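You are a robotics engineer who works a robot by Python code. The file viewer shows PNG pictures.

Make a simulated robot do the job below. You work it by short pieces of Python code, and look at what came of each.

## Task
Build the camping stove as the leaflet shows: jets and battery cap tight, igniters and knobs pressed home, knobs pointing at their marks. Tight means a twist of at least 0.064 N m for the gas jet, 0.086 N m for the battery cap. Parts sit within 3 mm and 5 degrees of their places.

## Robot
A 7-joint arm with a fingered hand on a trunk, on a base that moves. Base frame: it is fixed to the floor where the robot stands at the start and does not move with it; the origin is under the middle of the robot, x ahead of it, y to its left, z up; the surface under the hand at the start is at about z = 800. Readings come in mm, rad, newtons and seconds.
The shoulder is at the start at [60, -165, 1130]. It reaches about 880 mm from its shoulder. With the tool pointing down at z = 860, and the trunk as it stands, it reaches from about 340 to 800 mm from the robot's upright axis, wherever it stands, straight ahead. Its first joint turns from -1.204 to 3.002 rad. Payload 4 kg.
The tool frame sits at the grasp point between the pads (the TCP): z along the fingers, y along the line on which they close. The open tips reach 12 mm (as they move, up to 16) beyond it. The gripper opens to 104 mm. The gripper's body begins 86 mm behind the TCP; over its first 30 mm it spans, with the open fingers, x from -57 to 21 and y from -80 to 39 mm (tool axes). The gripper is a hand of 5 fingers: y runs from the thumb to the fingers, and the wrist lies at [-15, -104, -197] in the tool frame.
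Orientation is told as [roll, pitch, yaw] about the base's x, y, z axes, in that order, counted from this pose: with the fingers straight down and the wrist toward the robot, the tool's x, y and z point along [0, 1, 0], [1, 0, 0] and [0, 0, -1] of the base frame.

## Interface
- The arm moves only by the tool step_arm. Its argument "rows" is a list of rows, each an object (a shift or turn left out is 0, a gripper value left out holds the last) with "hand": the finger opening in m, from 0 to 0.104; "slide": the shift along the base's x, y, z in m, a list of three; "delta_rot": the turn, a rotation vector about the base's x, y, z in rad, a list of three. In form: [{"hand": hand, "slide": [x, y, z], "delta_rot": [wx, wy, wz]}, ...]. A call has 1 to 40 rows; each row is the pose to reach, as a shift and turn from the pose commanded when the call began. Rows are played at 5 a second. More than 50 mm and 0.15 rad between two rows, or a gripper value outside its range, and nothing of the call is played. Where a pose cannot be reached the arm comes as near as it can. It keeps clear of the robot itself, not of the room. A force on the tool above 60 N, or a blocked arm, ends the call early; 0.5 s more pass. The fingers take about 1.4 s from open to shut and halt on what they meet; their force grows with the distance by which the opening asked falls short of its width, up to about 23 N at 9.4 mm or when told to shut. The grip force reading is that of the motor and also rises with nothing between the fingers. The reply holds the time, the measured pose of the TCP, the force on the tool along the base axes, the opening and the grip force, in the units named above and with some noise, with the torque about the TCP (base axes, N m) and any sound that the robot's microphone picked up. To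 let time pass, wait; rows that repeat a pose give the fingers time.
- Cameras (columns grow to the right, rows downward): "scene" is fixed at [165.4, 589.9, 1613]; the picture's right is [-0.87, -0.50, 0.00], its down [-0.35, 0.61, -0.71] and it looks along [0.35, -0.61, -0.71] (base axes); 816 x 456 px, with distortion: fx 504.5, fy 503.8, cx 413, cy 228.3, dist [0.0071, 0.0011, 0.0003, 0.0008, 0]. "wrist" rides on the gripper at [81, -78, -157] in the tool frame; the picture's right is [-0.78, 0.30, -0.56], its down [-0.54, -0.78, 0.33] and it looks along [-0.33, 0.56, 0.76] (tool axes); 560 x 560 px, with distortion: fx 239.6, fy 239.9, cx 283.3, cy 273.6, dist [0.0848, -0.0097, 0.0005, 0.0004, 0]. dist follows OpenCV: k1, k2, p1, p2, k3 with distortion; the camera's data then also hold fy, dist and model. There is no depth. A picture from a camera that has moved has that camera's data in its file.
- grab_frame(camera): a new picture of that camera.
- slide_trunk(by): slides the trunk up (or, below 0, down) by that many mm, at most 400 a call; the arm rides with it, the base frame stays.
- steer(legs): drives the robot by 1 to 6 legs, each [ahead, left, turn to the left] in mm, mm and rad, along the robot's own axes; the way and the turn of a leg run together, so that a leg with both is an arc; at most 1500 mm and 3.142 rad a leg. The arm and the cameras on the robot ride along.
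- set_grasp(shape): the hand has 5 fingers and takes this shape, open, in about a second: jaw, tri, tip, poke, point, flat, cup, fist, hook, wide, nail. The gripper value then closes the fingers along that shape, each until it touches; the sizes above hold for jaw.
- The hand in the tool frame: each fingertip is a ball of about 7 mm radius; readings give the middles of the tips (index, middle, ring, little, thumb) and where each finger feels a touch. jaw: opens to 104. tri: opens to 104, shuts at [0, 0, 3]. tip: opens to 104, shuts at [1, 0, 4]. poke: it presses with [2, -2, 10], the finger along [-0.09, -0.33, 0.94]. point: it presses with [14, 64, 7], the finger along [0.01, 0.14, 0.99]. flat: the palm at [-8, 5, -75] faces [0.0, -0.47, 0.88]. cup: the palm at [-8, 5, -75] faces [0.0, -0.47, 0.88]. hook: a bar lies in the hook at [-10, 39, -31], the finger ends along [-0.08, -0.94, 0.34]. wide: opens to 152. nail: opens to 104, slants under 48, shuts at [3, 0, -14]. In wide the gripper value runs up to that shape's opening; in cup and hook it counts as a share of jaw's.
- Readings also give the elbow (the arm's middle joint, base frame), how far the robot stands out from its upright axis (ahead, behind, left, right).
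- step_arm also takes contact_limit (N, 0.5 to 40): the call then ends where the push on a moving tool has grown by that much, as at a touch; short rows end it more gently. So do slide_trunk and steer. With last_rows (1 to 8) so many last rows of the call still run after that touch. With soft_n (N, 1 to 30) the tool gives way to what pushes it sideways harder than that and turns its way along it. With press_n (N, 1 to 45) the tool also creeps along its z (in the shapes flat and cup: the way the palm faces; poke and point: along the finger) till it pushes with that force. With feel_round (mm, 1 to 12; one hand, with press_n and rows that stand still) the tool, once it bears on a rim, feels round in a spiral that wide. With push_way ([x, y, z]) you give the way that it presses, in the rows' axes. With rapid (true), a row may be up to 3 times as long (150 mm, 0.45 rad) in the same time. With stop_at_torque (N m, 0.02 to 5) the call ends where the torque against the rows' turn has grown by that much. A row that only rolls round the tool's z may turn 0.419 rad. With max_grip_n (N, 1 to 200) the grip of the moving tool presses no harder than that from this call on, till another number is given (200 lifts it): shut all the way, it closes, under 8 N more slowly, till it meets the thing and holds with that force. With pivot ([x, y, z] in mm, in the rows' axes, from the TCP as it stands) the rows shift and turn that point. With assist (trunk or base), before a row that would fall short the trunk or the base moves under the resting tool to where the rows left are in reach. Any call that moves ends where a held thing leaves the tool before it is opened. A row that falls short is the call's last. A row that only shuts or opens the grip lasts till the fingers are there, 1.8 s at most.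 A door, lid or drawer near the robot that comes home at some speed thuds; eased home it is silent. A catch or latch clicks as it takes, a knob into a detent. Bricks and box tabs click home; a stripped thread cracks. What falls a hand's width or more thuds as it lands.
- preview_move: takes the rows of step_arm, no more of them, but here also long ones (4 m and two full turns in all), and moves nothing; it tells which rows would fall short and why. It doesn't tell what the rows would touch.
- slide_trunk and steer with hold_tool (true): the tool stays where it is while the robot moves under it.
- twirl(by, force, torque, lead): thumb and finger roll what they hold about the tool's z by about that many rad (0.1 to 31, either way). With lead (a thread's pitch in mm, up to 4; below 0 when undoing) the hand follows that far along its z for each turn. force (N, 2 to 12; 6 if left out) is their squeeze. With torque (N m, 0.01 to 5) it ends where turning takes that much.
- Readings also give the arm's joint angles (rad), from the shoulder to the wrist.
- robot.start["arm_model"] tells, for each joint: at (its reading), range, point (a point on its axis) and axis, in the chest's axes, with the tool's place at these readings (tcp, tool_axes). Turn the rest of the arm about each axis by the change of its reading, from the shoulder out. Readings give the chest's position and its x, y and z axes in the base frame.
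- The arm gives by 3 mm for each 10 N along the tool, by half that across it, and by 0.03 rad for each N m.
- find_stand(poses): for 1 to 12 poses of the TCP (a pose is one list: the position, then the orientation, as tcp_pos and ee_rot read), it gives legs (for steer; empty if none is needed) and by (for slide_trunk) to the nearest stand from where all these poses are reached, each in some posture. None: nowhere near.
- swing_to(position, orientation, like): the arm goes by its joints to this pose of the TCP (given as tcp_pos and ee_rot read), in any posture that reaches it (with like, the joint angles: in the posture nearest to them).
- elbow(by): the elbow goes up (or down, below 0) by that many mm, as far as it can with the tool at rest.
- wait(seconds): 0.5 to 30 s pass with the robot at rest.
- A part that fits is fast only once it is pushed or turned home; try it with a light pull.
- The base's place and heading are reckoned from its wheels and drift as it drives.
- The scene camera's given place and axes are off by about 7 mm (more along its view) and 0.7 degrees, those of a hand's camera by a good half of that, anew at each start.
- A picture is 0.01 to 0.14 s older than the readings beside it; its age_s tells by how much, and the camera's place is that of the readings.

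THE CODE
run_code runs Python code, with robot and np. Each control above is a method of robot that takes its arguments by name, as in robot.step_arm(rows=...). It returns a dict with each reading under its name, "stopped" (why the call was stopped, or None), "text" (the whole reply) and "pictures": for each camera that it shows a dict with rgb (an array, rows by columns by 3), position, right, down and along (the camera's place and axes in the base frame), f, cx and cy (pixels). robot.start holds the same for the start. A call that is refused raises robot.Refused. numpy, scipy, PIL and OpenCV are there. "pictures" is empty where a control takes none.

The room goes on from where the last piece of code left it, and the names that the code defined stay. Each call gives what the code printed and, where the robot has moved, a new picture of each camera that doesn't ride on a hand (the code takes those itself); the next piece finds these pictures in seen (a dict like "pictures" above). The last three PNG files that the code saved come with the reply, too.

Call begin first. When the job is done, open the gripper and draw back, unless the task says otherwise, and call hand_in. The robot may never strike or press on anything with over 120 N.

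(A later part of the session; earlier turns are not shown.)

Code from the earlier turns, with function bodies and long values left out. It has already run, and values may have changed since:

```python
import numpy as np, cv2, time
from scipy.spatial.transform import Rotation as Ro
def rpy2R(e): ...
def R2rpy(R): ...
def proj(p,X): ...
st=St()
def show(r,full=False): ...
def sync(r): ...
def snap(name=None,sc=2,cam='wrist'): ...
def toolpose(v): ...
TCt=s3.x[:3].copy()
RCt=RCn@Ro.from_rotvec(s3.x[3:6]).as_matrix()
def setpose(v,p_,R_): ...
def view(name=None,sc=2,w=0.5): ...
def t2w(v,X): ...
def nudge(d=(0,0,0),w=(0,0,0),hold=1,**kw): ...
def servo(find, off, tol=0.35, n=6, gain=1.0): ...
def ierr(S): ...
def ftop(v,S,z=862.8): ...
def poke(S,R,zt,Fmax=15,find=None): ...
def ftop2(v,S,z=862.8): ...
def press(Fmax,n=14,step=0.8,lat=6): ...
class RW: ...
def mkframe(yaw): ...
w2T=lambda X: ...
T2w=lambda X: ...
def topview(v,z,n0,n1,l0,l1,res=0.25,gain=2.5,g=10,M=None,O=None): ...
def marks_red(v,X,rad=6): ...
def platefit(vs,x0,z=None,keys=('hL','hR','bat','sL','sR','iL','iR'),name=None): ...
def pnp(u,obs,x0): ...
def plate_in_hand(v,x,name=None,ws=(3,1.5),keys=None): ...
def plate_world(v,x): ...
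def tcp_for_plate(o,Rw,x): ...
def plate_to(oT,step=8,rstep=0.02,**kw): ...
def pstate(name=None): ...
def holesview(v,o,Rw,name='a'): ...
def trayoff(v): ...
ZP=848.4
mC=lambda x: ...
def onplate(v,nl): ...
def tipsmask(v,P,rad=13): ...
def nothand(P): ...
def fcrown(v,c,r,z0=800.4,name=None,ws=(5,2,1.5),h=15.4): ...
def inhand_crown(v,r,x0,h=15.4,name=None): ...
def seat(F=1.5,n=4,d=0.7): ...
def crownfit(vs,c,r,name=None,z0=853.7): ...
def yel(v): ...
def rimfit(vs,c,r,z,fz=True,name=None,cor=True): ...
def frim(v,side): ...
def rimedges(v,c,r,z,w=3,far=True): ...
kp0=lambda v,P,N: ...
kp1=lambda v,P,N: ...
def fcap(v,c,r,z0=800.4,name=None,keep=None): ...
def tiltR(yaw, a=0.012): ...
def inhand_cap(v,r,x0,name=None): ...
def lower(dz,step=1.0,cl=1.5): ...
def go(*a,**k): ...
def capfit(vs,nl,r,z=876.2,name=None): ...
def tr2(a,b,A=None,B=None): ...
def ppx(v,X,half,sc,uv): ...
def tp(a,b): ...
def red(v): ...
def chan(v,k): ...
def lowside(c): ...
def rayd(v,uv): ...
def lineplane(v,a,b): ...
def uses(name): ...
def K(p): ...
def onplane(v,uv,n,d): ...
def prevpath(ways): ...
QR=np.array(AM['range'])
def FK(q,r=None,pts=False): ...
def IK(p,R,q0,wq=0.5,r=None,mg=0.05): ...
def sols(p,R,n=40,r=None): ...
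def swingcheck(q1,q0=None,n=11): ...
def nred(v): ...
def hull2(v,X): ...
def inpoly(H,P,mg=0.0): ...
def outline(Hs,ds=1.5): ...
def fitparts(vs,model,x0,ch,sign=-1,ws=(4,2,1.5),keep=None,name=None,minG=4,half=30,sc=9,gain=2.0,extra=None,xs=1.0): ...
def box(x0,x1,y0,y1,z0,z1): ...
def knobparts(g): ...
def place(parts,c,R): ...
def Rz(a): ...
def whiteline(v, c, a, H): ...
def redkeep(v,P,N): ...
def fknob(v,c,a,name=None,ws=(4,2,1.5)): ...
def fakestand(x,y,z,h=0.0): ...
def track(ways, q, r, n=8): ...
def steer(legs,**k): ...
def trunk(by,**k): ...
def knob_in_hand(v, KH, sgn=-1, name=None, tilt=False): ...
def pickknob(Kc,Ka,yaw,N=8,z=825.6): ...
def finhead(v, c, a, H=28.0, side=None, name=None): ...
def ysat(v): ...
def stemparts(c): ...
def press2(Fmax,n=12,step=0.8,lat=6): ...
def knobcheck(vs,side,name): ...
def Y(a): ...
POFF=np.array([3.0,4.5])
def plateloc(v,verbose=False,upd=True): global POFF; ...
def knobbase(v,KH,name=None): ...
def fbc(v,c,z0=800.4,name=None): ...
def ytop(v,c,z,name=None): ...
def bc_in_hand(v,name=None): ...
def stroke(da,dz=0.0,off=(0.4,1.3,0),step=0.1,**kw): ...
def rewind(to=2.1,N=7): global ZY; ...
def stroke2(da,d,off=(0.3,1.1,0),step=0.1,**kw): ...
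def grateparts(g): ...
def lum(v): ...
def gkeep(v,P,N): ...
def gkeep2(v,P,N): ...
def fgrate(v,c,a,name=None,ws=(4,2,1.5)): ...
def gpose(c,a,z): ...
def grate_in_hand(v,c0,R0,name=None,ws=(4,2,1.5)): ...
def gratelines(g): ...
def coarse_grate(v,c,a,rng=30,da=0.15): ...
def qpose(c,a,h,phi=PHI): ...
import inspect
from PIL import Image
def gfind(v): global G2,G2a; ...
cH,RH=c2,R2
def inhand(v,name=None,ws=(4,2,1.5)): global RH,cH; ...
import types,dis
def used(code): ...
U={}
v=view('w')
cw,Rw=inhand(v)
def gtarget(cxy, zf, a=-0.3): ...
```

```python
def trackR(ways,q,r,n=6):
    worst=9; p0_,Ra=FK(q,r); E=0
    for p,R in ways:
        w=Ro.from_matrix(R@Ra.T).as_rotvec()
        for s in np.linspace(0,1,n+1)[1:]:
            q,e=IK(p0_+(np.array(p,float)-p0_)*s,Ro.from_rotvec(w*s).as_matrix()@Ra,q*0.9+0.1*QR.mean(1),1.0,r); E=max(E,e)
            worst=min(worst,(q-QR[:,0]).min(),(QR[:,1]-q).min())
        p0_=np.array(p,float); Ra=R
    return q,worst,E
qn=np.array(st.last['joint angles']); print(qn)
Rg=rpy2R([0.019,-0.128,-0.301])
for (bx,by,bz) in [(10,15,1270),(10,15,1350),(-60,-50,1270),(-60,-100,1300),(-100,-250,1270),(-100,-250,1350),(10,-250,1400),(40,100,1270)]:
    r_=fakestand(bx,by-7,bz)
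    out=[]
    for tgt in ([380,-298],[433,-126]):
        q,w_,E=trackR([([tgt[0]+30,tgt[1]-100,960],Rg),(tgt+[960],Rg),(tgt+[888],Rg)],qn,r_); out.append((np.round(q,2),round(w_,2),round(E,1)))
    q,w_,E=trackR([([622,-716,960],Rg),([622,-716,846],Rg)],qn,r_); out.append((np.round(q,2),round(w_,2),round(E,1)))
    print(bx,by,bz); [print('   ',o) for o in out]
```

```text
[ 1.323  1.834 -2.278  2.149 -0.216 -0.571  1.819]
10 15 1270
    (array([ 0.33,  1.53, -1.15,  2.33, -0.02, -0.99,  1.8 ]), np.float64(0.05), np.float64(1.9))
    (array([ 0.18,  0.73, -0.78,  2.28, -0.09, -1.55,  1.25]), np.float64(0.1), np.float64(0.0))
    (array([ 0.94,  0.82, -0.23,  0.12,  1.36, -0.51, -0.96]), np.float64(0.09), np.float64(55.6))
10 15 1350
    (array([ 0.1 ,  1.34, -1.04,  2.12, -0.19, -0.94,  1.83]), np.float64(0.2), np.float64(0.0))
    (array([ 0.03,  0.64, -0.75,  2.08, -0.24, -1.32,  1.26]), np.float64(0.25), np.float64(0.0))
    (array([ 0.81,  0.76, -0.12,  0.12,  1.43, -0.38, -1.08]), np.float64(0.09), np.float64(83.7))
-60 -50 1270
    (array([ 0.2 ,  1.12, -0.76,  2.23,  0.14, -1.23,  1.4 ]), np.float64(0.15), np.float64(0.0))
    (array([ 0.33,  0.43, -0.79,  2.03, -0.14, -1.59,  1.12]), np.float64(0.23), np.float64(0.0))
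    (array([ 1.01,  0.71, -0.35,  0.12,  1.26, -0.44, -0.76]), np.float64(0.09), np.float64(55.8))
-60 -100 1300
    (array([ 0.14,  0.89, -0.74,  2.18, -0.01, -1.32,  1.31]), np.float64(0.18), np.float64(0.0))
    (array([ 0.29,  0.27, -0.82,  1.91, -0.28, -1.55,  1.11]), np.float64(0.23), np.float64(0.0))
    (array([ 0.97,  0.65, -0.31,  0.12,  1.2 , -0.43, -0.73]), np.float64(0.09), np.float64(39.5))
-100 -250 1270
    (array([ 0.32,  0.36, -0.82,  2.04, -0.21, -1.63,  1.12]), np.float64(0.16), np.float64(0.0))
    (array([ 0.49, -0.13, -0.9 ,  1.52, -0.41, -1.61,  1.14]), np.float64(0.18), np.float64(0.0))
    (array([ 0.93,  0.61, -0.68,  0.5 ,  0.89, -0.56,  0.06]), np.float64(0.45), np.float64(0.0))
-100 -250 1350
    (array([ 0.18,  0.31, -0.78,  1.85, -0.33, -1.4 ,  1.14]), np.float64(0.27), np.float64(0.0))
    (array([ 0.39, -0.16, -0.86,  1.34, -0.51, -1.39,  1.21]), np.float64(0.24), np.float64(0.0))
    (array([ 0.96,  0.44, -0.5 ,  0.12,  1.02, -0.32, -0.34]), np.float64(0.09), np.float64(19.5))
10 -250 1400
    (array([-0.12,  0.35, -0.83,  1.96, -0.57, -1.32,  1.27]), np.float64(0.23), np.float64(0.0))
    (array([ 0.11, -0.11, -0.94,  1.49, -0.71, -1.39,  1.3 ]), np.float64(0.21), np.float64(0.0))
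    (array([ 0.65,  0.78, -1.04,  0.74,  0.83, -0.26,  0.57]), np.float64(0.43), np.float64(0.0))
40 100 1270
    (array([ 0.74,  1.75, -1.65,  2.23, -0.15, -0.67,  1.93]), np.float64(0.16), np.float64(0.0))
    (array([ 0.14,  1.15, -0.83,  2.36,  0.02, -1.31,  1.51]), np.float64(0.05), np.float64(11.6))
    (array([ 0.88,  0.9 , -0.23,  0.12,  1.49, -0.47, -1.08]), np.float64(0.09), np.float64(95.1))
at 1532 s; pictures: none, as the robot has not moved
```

```python
r=trunk(108)
v=view('w'); cw,Rw=inhand(v); print(cw)
for l in(90.2,-90.2):
    cxy=T2w([0,l,0])[:2]+POFF
    p1,R1_=gtarget(cxy,910); p2,_=gtarget(cxy,843)
    prevpath([(np.array([410,-560,p1[2]]),R1_),(p1,R1_),(p2,R1_)])
```

```text
t=1534.3 pos=[311.8, -678.6, 959.7] rot=[-0.003, -0.094, -0.293] F=[-0.5, 0.6, -3.1] T=[0.03, 0.1, 0.01] w=30.4 gf=14.9 stop=None touch: [[1.1, 18.2, 3.7], -, -, -, [-0.1, -17.8, 3.1]]
[10.2, -259.5, 1378.8]
t 1535.3 c [ 0.086 35.907 49.944] tip [ 0.873 17.014  3.272] w rot [-0.295  0.033 -0.018] m 0.104 382 F [-0.12, -0.28, -2.45] 30.4
[ 349.125 -690.92   914.333]
every row is in reach
every row is in reach
at 1535 s; pictures: scene, w.png
```

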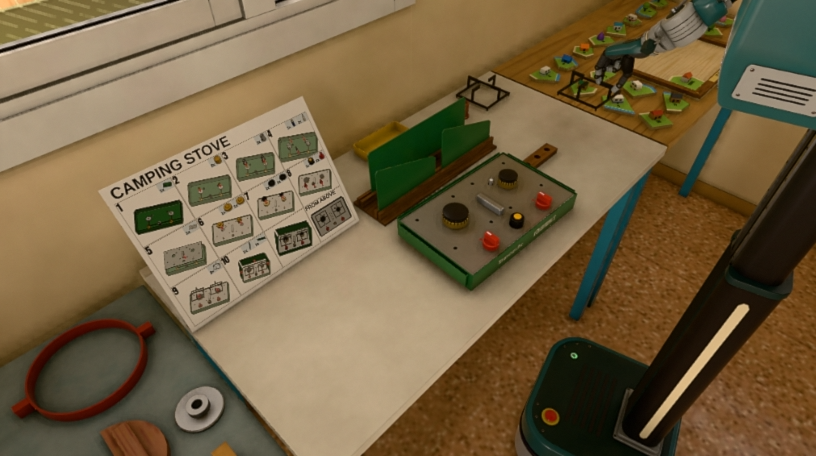

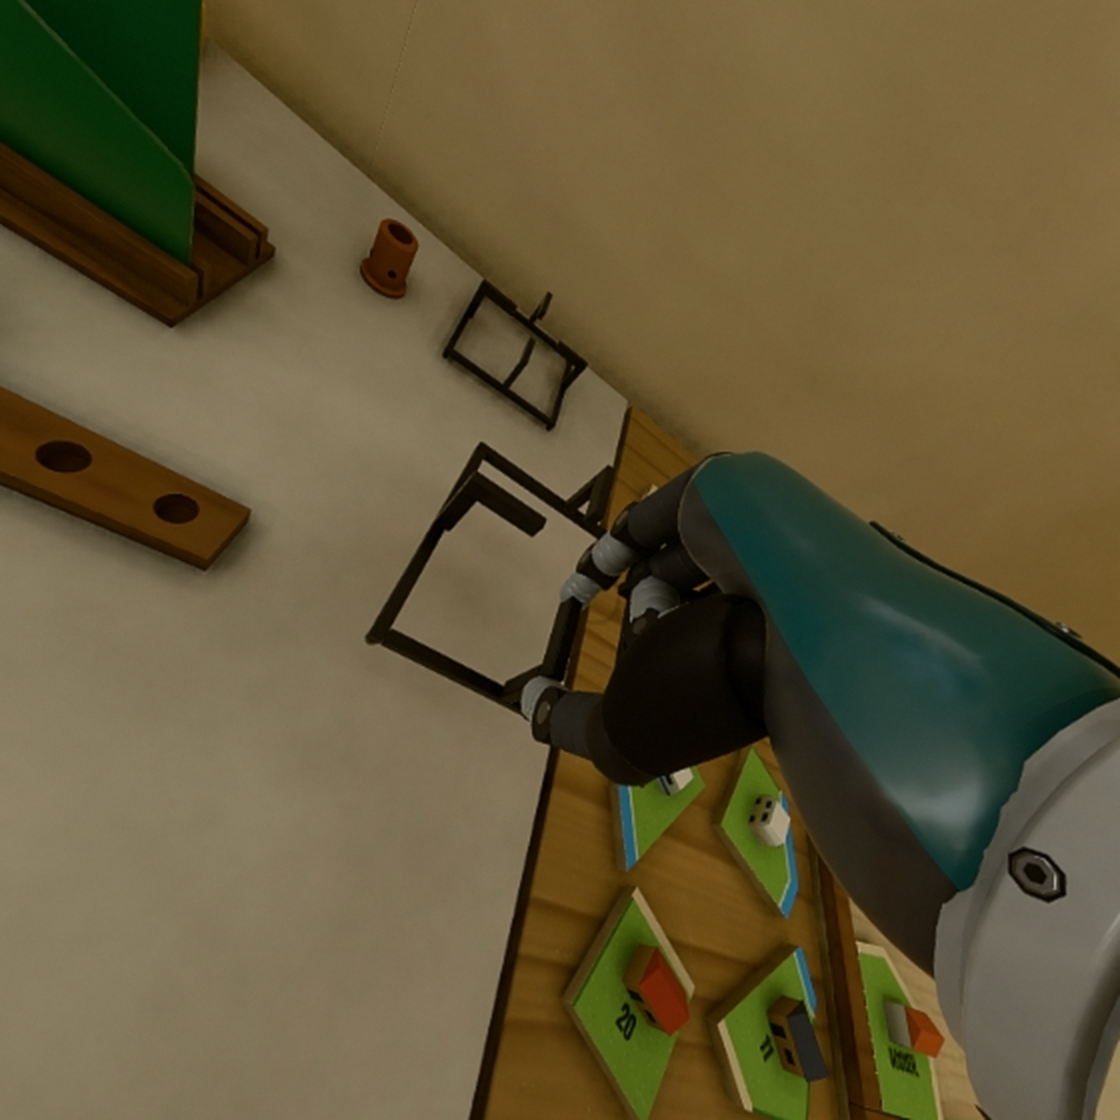

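```python
cxy=T2w([0,90.2,0])[:2]+POFF
p1,R1_=gtarget(cxy,910)
t_=prevpath([(np.array([385,-560,p1[2]]),R1_),(np.array([390,-300,p1[2]]),R1_),(p1,R1_)])
assert 'every row' in t_
go([385,-560,p1[2]],R1_,step=14)
go([390,-300,p1[2]],R1_,step=16)
go(p1,R1_,step=16)
v=view('w'); cw,Rw=inhand(v,'g'); print(cw,v['r']['joint angles'])
src,off=plateloc(v,True)
```

```text
every row is in reach
t=1538.0 pos=[386.0, -558.3, 954.3] rot=[0.017, -0.132, -0.298] F=[0.1, -0.9, -2.2] T=[0.02, 0.1, -0.02] w=30.4 gf=15.3 stop=None touch: [[0.7, 17.9, 4.3], -, -, -, [-0.4, -17.1, 3.1]] | joints allow a turn about the tool's z of: [1.571, -0.873]
t=1541.9 pos=[392.0, -300.3, 952.8] rot=[0.017, -0.13, -0.298] F=[-0.1, -0.2, -2.9] T=[0.05, 0.1, -0.01] w=30.4 gf=14.7 stop=None touch: [[0.5, 18.3, 4.6], -, -, -, [0.3, -18.2, 2.9]] | joints allow a turn about the tool's z of: [0.873, -1.745]
t=1545.5 pos=[434.4, -126.2, 954.4] rot=[0.022, -0.132, -0.299] F=[0.5, 0.7, -4.2] T=[0.0, 0.09, 0.0] w=30.4 gf=15.2 stop=None touch: [[0.8, 18.4, 4.0], -, -, -, [0.5, -17.9, 3.1]] | joints allow a turn about the tool's z of: [1.047, -2.094]
t 1546.0 c [-1.342 36.278 48.689] tip [ 1.17  16.137  2.604] w rot [-0.302 -0.032 -0.036] m 0.136 219 F [0.18, -0.14, -2.69] 30.4
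[ 474.337 -139.158  911.33 ] [1.009, 0.052, -1.798, 1.74, 0.278, -1.817, 2.054]
[[ -57.  -147.4]
 [ -57.   -33.1]
 [ -57.    33.1]
 [ -57.   147.4]] [[1.061 0.97 ]
 [1.569 1.458]
 [1.564 1.609]
 [1.759 1.957]]
at 1546 s; pictures: scene, w.png, g.png
```

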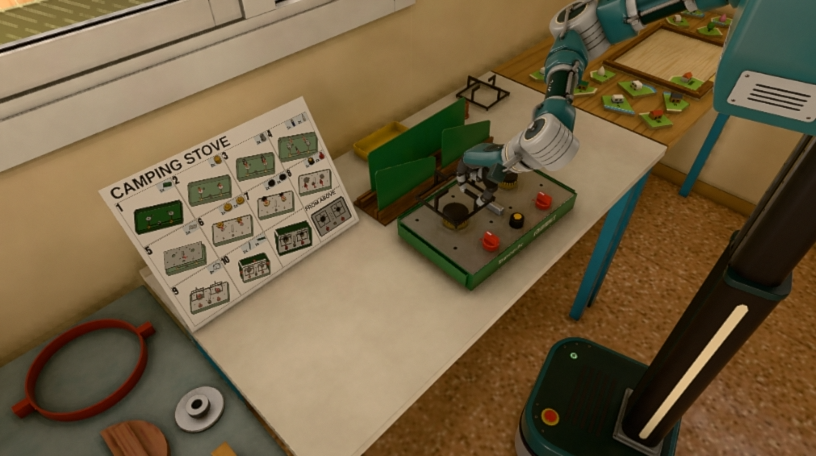

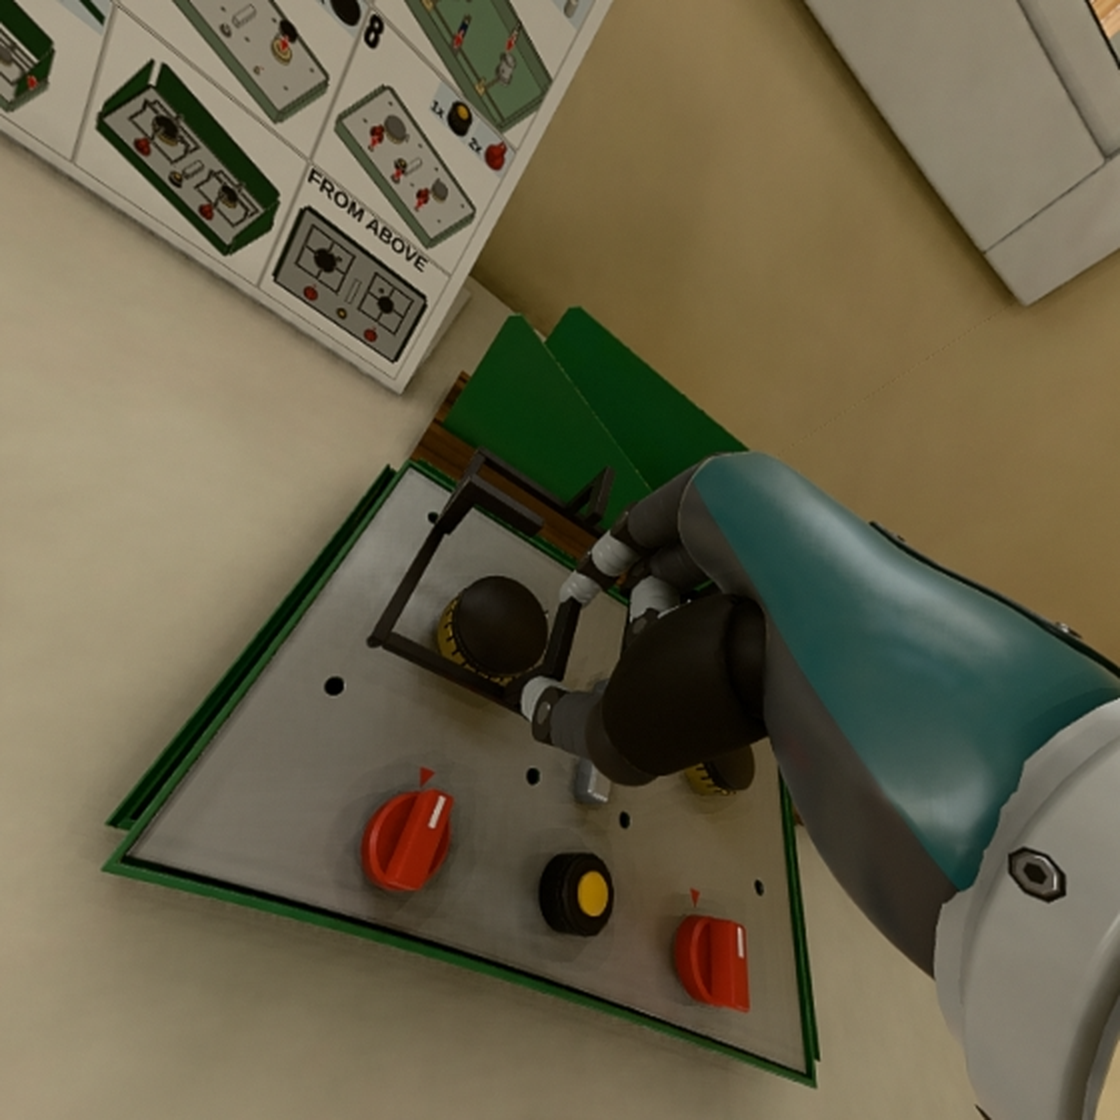

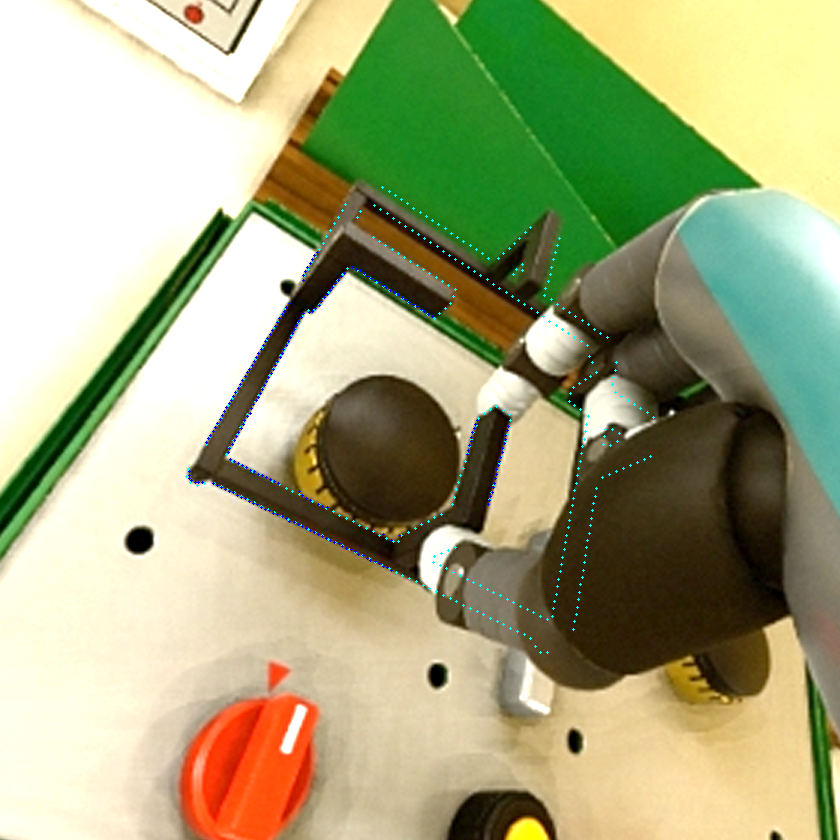

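```python
RH=R1_.T@Rz(-0.3); cH=R1_.T@(np.r_[cxy,910]-p1); print(cH)
POFF=np.array([1.6,1.7])
cxy=T2w([0,90.2,0])[:2]+POFF
p2,R1_=gtarget(cxy,862)
go(p2+[0,0,18],R1_,step=6)
r=go(p2,R1_,step=3,contact_limit=2.5)
RHo,cHo=RH.copy(),cH.copy()
v=view('w'); cw,Rw=inhand(v,'g',ws=(2.5,1.5,1.5)); print(cw,v['r']['joint angles'])
src,off=plateloc(v,True)
```

```text
[ 0.086 35.907 49.944]
t=1547.4 pos=[433.1, -128.6, 925.3] rot=[0.02, -0.132, -0.303] F=[0.6, -0.9, -1.7] T=[0.03, 0.12, -0.02] w=30.4 gf=15.2 stop=None touch: [[0.6, 18.9, 3.9], -, -, -, [-0.4, -18.1, 3.0]] | joints allow a turn about the tool's z of: [1.047, -2.094]
t=1549.1 pos=[432.5, -127.9, 905.9] rot=[0.02, -0.133, -0.301] F=[-0.5, -0.1, -2.5] T=[-0.01, 0.07, 0.01] w=30.4 gf=15.3 stop=None touch: [[0.9, 17.7, 4.2], -, -, -, [0.1, -18.4, 2.7]] | joints allow a turn about the tool's z of: [1.222, -2.094]
t 1549.6 c [-0.071 35.672 50.402] tip [ 0.741 16.953  3.66 ] w rot [-0.297 -0.001  0.002] m 0.103 257 F [-0.2, -0.37, -2.48] 30.4
[ 472.787 -140.082  861.191] [0.948, 0.045, -1.859, 1.637, 0.22, -1.724, 2.089]
[[ -57.  -147.4]
 [ -57.   -33.1]
 [ -57.   147.4]] [[1.59  1.723]
 [1.619 1.879]
 [1.572 2.679]]
at 1550 s; pictures: scene, w.png, g.png
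```

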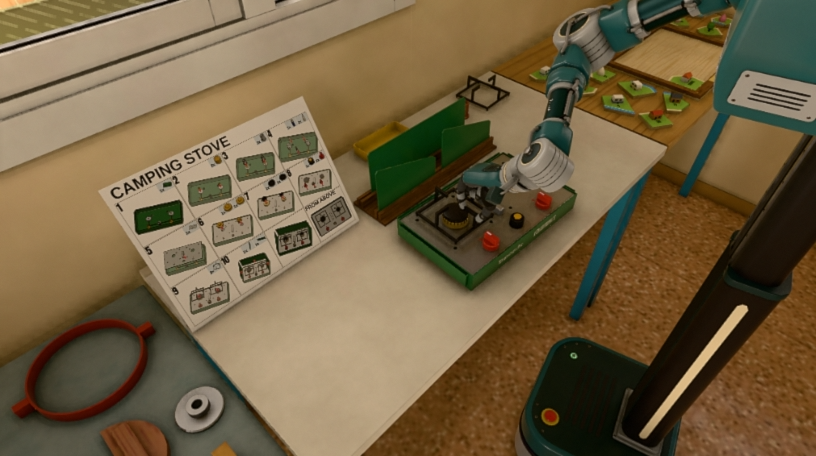

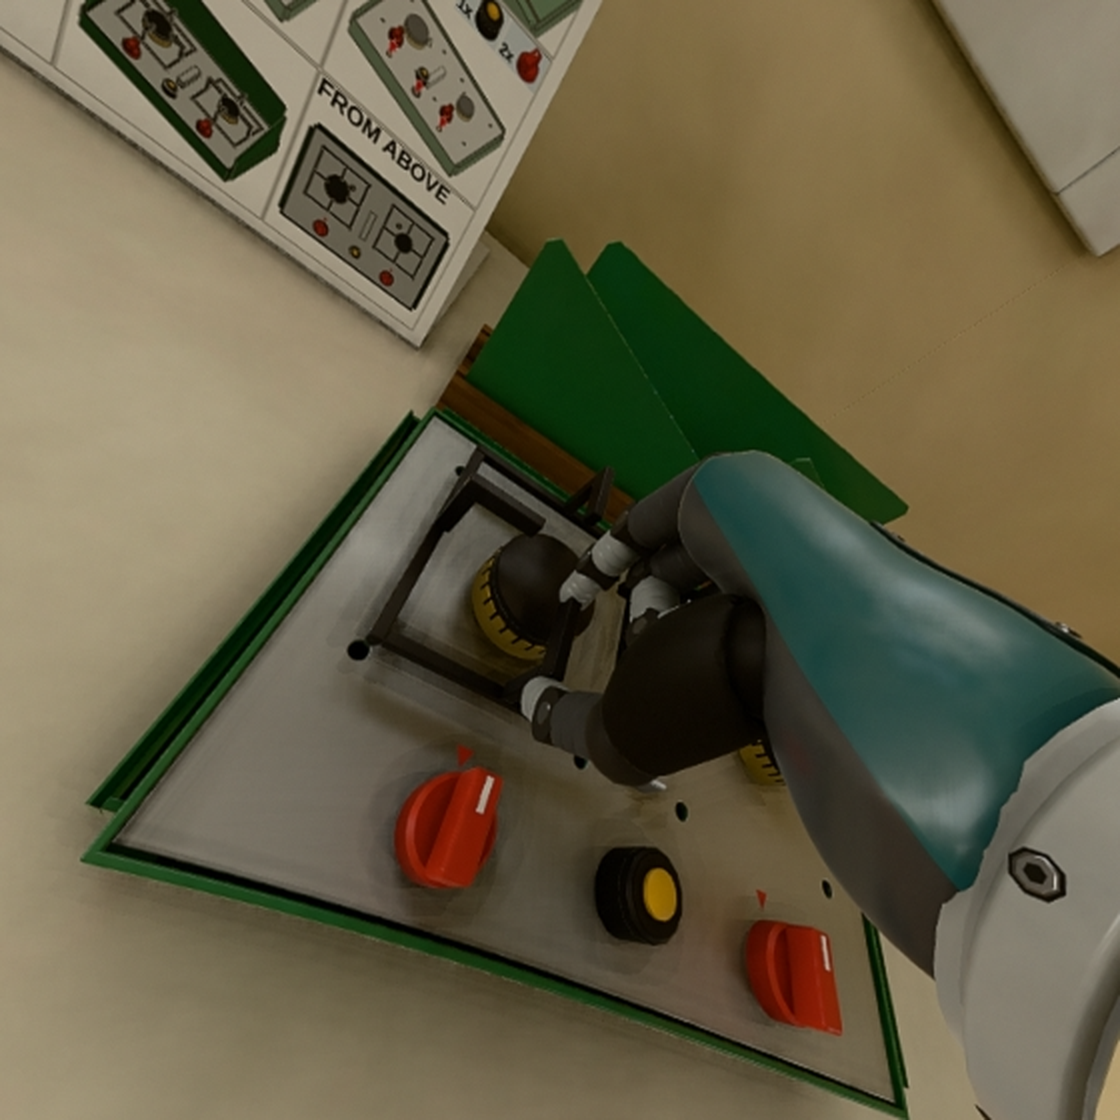

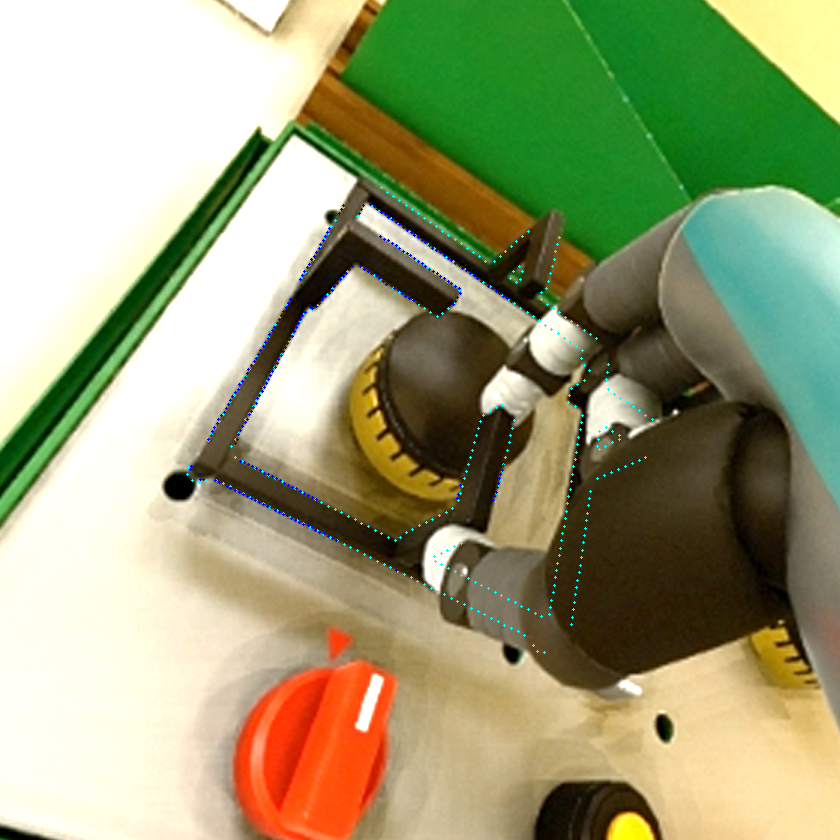

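```python
cH=(cH+cHo)/2; RH=Ro.from_matrix([RH,RHo]).mean().as_matrix()
def pf(v):
    src,off=plateloc(v); print('  ',np.c_[src,off].round(1).tolist())
    w=1/(np.linalg.norm(src-np.array([-57,147.4]),axis=1)+40)**2
    return T2w([0,90.2,0])[:2]+(off*w[:,None]).sum(0)/w.sum()
v,e=servo(pf,cH,tol=0.4,n=4)
r=lower(9,step=1.0,cl=1.5)
v=view('w'); patch_=None
cw,Rw=t2w(v,cH)[0],v['Rt']@RH; print(cw,Ro.from_matrix(Rw).as_euler('ZYX'),v['r']['mean force'])
u=proj(v,T2w([-57,147.4,ZP]))[0]
Image.fromarray(np.clip(v['rgb'][int(u[1])-110:int(u[1])+40,int(u[0])-40:int(u[0])+110]*2.0,0,255).astype(np.uint8)).resize((900,900),Image.BICUBIC).save('z.png')
```

```text
[[-57.0, -147.4, 1.7, 1.6], [-57.0, -33.1, 1.7, 2.0], [-57.0, 147.4, 1.6, 2.7]]
servo 0 [ 472.603 -139.192] err [-0.382  0.96 ] z 906.4 rot [-1.681  5.472 -1.17 ]
   [[-57.0, -147.4, 1.9, 2.7], [-57.0, -33.1, 2.0, 3.3], [-57.0, 147.4, 1.4, 3.8]]
servo 1 [ 472.396 -138.036] err [-0.442 -0.433] z 906.4 rot [-2.174  6.196 -3.024]
   [[-57.0, -147.4, 1.6, 2.5], [-57.0, -33.1, 1.5, 2.3], [-57.0, 147.4, 1.4, 2.1]]
servo 2 [ 472.319 -139.708] err [0.985 0.169] z 906.0 rot [-3.7    6.544 -2.296]
   [[-57.0, -147.4, 1.2, 3.3], [-57.0, -33.1, 1.2, 3.0], [-57.0, 147.4, 0.9, 3.1]]
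servo 3 [ 471.87  -138.761] err [-0.209 -0.226] z 906.1 rot [-4.485  6.011 -1.63 ]
[433.2, -126.4, 897.2] [0.8, 0.1, -1.6] None
[ 472.99  -138.663  852.824] [-0.299 -0.002  0.003] [0.05, -0.26, -2.07]
at 1556 s; pictures: scene, w.png, z.png
```

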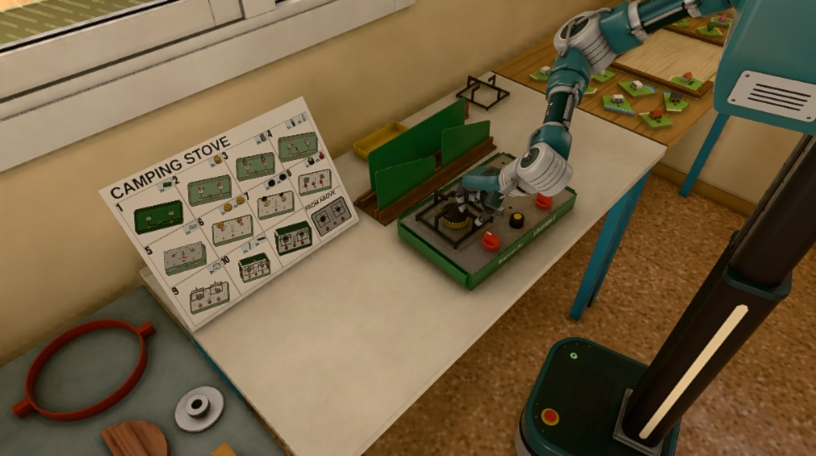

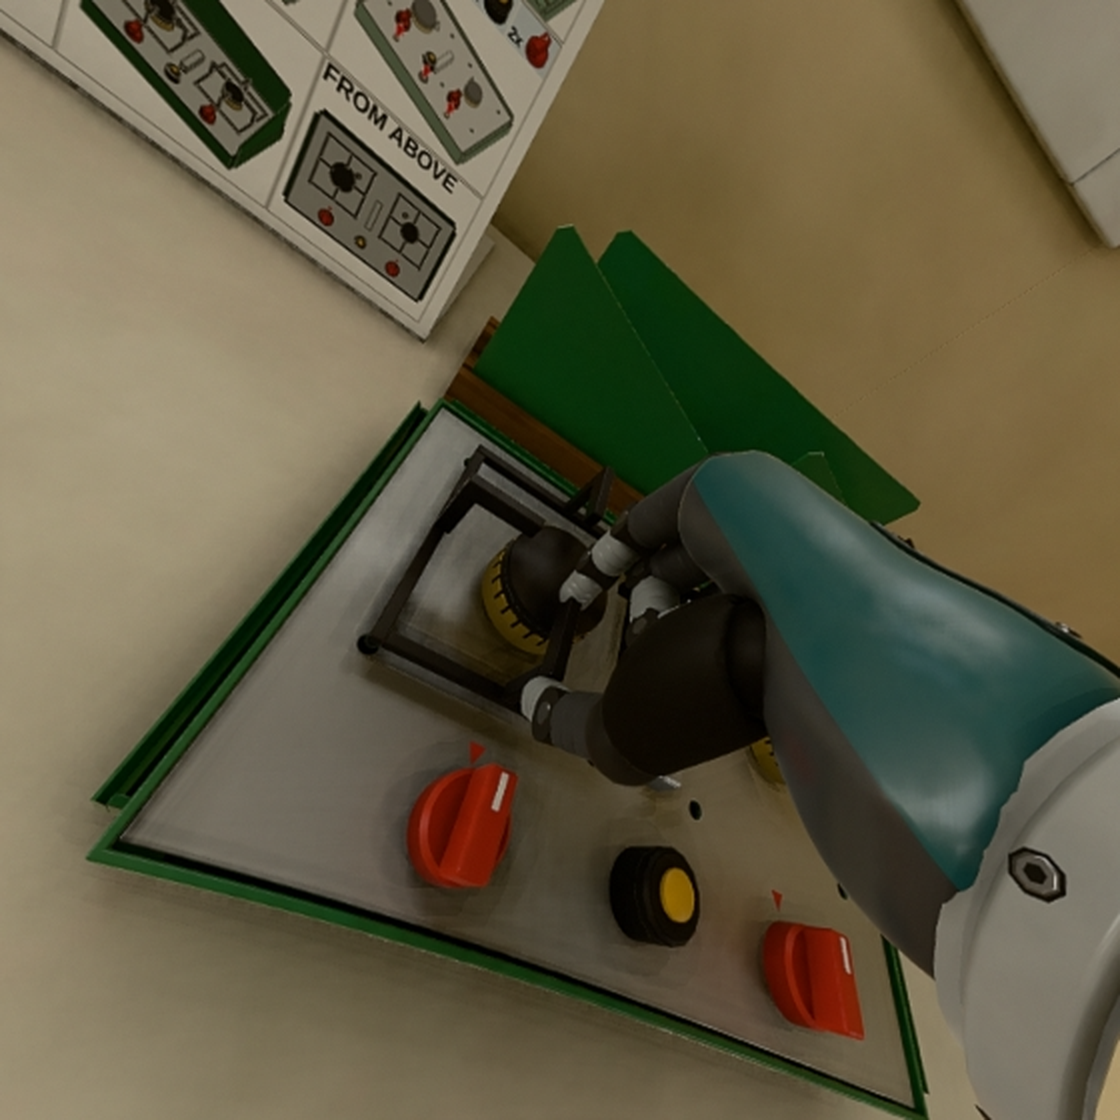

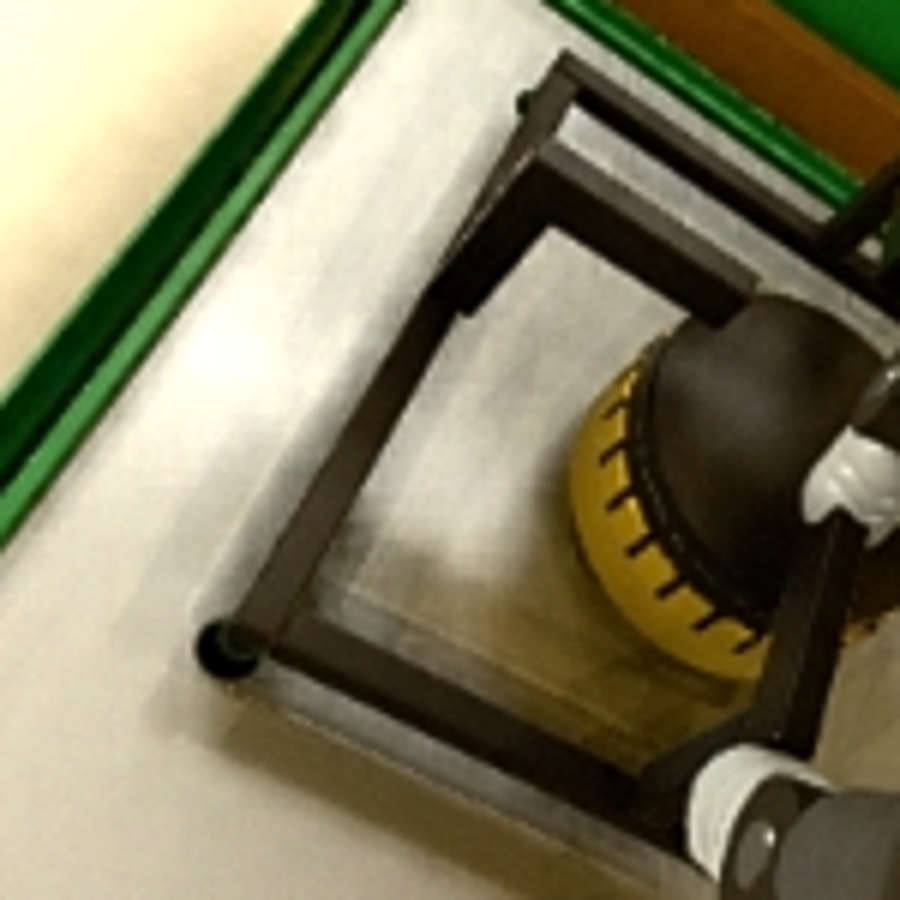

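```python
r=lower(7,step=0.8,cl=1.3)
v=view('w')
cw,Rw=t2w(v,cH)[0],v['Rt']@RH; print(cw,Ro.from_matrix(Rw).as_euler('ZYX'),v['r']['mean force'],v['r']['torque'])
c_,R_,x,m,n=grate_in_hand(v,cH,RH,None,(2.5,1.5,1.5)); print(x,m,n)
def zoomat(v,X,name='z.png',box_=(-40,-110,110,40),gain=2.0,sc=6):
    u=proj(v,X)[0].astype(int)
    Image.fromarray(np.clip(v['rgb']*gain,0,255).astype(np.uint8)).crop((u[0]+box_[0],u[1]+box_[1],u[0]+box_[2],u[1]+box_[3])).resize(((box_[2]-box_[0])*sc,(box_[3]-box_[1])*sc),Image.BICUBIC).save(name)
zoomat(v,T2w([-57,147.4,ZP]))
```

```text
t=1558.4 pos=[433.0, -127.3, 891.4] rot=[0.023, -0.132, -0.3] F=[-1.7, -0.2, -1.0] T=[0.01, 0.09, 0.04] w=29.6 gf=14.3 stop=stopped in row 9: the force on the tool changed by as much as was asked; the commanded pose now lies on the row's line, as far along as the tool got touch: [[-1.4, 17.9, 4.4], -, -, -, [0.4, -17.4, 4.2]] | joints allow a turn about the tool's z of: [1.222, -2.094] | stopped in row 9: the force on the tool changed by as much as was asked; the commanded pose now lies on the row's line, as far along as the tool got
[433.0, -127.3, 891.4] [-1.7, -0.2, -1.0] stopped in row 9: the force on the tool changed by as much as was asked; the commanded pose now lies on the row's line, as far along as the tool got
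[ 472.933 -138.567  846.909] [-0.297 -0.003  0.004] [-0.89, 0.07, -1.57] [0.03, 0.14, 0.01]
[ 0.216 -0.223  0.57   0.012  0.04   0.024] 0.10649025756596586 213
at 1559 s; pictures: scene, w.png, z.png
```

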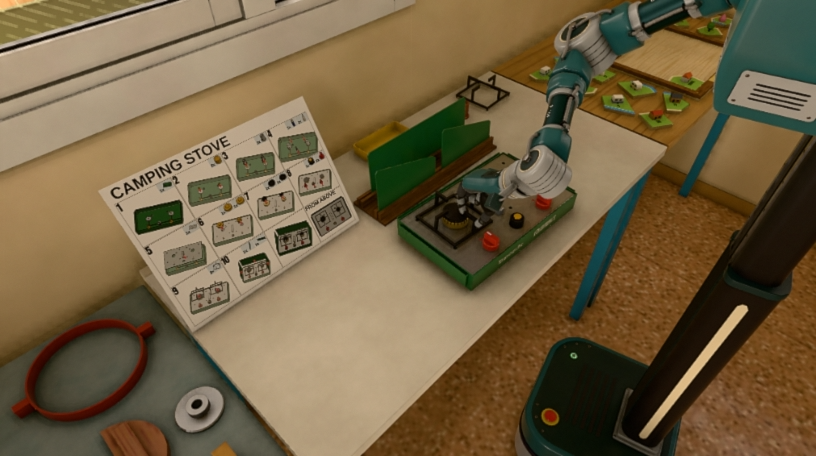

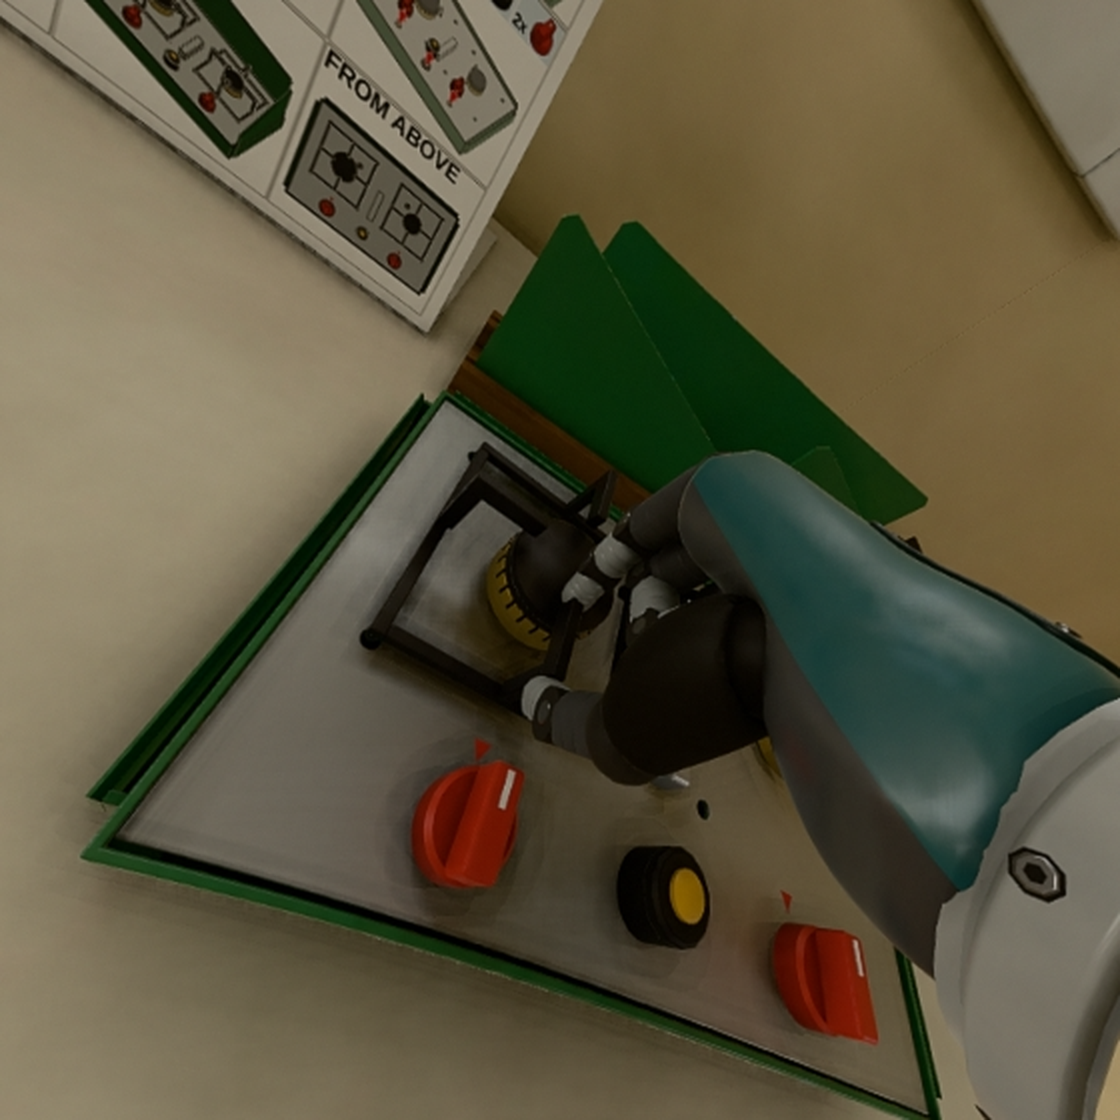

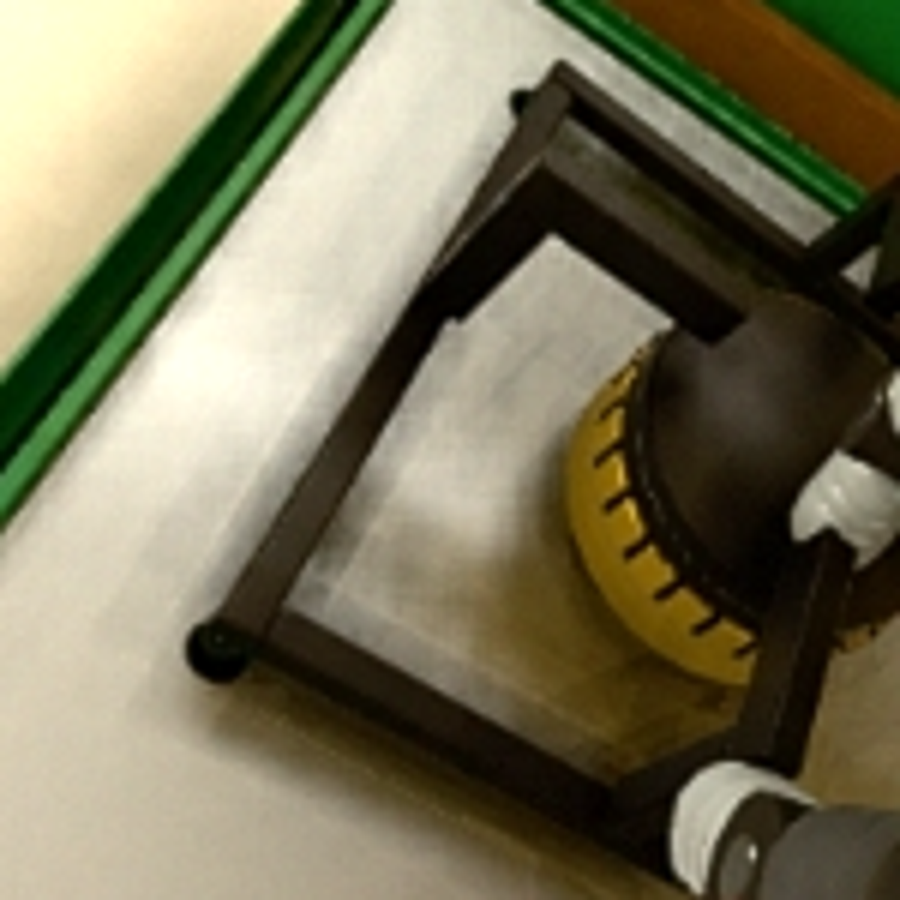

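```python
c_,R_,x,m,n=grate_in_hand(v,cH,RH,'g',(3,2,1.5,1.5)); print(x,m,n)
try: src,off=plateloc(v,True)
except Exception as e: print(e)
def feet(v,c_,R_,l0,off):
    cw=t2w(v,c_)[0]; Rw=v['Rt']@R_
    for a,b in[(-1,1),(1,1),(1,-1),(-1,-1)]:
        f_=cw+Rw@np.array([57*a,57*b,0]); h_=T2w([57.15*a+0.15,l0+57.15*b,ZP])+np.r_[off,0]
        print((a,b),'foot-hole (n,l,z)',Rz(0.3)@(f_-h_))
feet(v,c_,R_,90.25,off.mean(0))
print(v['r']['touch'],v['r']['fingertips'])
```

```text
[ 0.214 -0.22   0.572  0.012  0.04   0.024] 0.10869707463879763 213
[[-57.  -33.1]] [[1.72  3.645]]
(-1, 1) foot-hole (n,l,z) [1.113 0.532 1.11 ]
(1, 1) foot-hole (n,l,z) [ 0.795 -1.198  0.055]
(1, -1) foot-hole (n,l,z) [-0.983 -0.76  -5.275]
(-1, -1) foot-hole (n,l,z) [-0.665  0.971 -4.22 ]
[[-0.7, 18.9, 3.9], None, None, None, [-0.3, -18.0, 4.2]] [[-0.4, 22.0, 4.8], [-9.3, -2.3, -57.9], [-24.9, -3.6, -66.4], [-37.0, -4.6, -71.4], [0.4, -23.0, 3.1]]
at 1559 s; pictures: g.png
```

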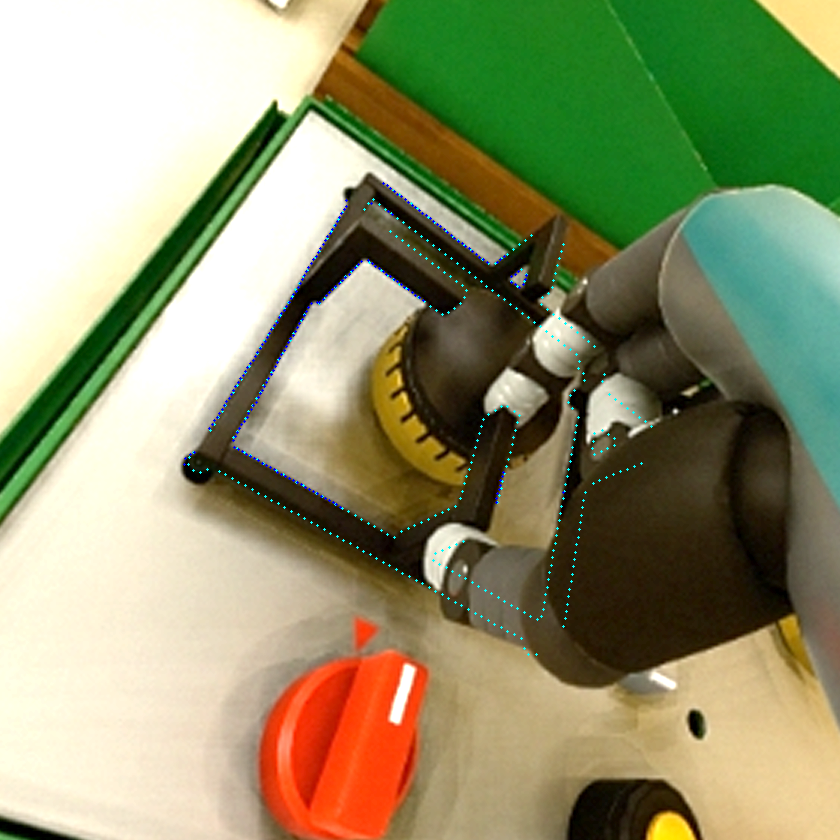

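```python
cH,RH=c_,R_
d=Rz(-0.3)@np.array([-0.9,0,0])
r=nudge(d,[0,0,0.011],hold=2); show(r)
v=view('w')
cH,RH,x,m,n=grate_in_hand(v,cH,RH,'g',(3,2,1.5,1.5)); print(x,m,n)
try: src,off=plateloc(v,True)
except Exception as e: print(e)
feet(v,cH,RH,90.25,off.mean(0))
print(v['r']['touch'],v['r']['fingertips'],v['r']['mean force'])
zoomat(v,T2w([-57,147.4,ZP]))
```

```text
t=1559.7 pos=[431.1, -128.2, 892.1] rot=[0.023, -0.127, -0.292] F=[0.9, 0.9, -2.1] T=[0.02, 0.11, 0.04] w=29.1 gf=15.1 stop=None mean force: [-0.07, 0.04, -1.91] | touch: [[-0.3, 19.1, 4.2], -, -, -, [0.2, -17.8, 3.9]] | joints allow a turn about the tool's z of: [1.222, -2.094]
[-0.898  0.242  0.073 -0.003 -0.047 -0.03 ] 0.12096270856669378 211
[[-57.  -33.1]] [[1.933 2.534]]
(-1, 1) foot-hole (n,l,z) [-1.847 -1.003 -1.535]
(1, 1) foot-hole (n,l,z) [-2.164  0.785 -2.454]
(1, -1) foot-hole (n,l,z) [-0.373  1.099 -2.063]
(-1, -1) foot-hole (n,l,z) [-0.055 -0.689 -1.144]
[[-0.3, 18.3, 3.8], None, None, None, [-0.1, -18.4, 4.3]] [[-1.2, 21.7, 4.2], [-9.3, -2.3, -57.9], [-24.9, -3.6, -66.4], [-37.0, -4.6, -71.4], [0.4, -23.0, 3.1]] [0.16, 0.03, -2.7]
at 1560 s; pictures: scene, w.png, g.png, z.png
```

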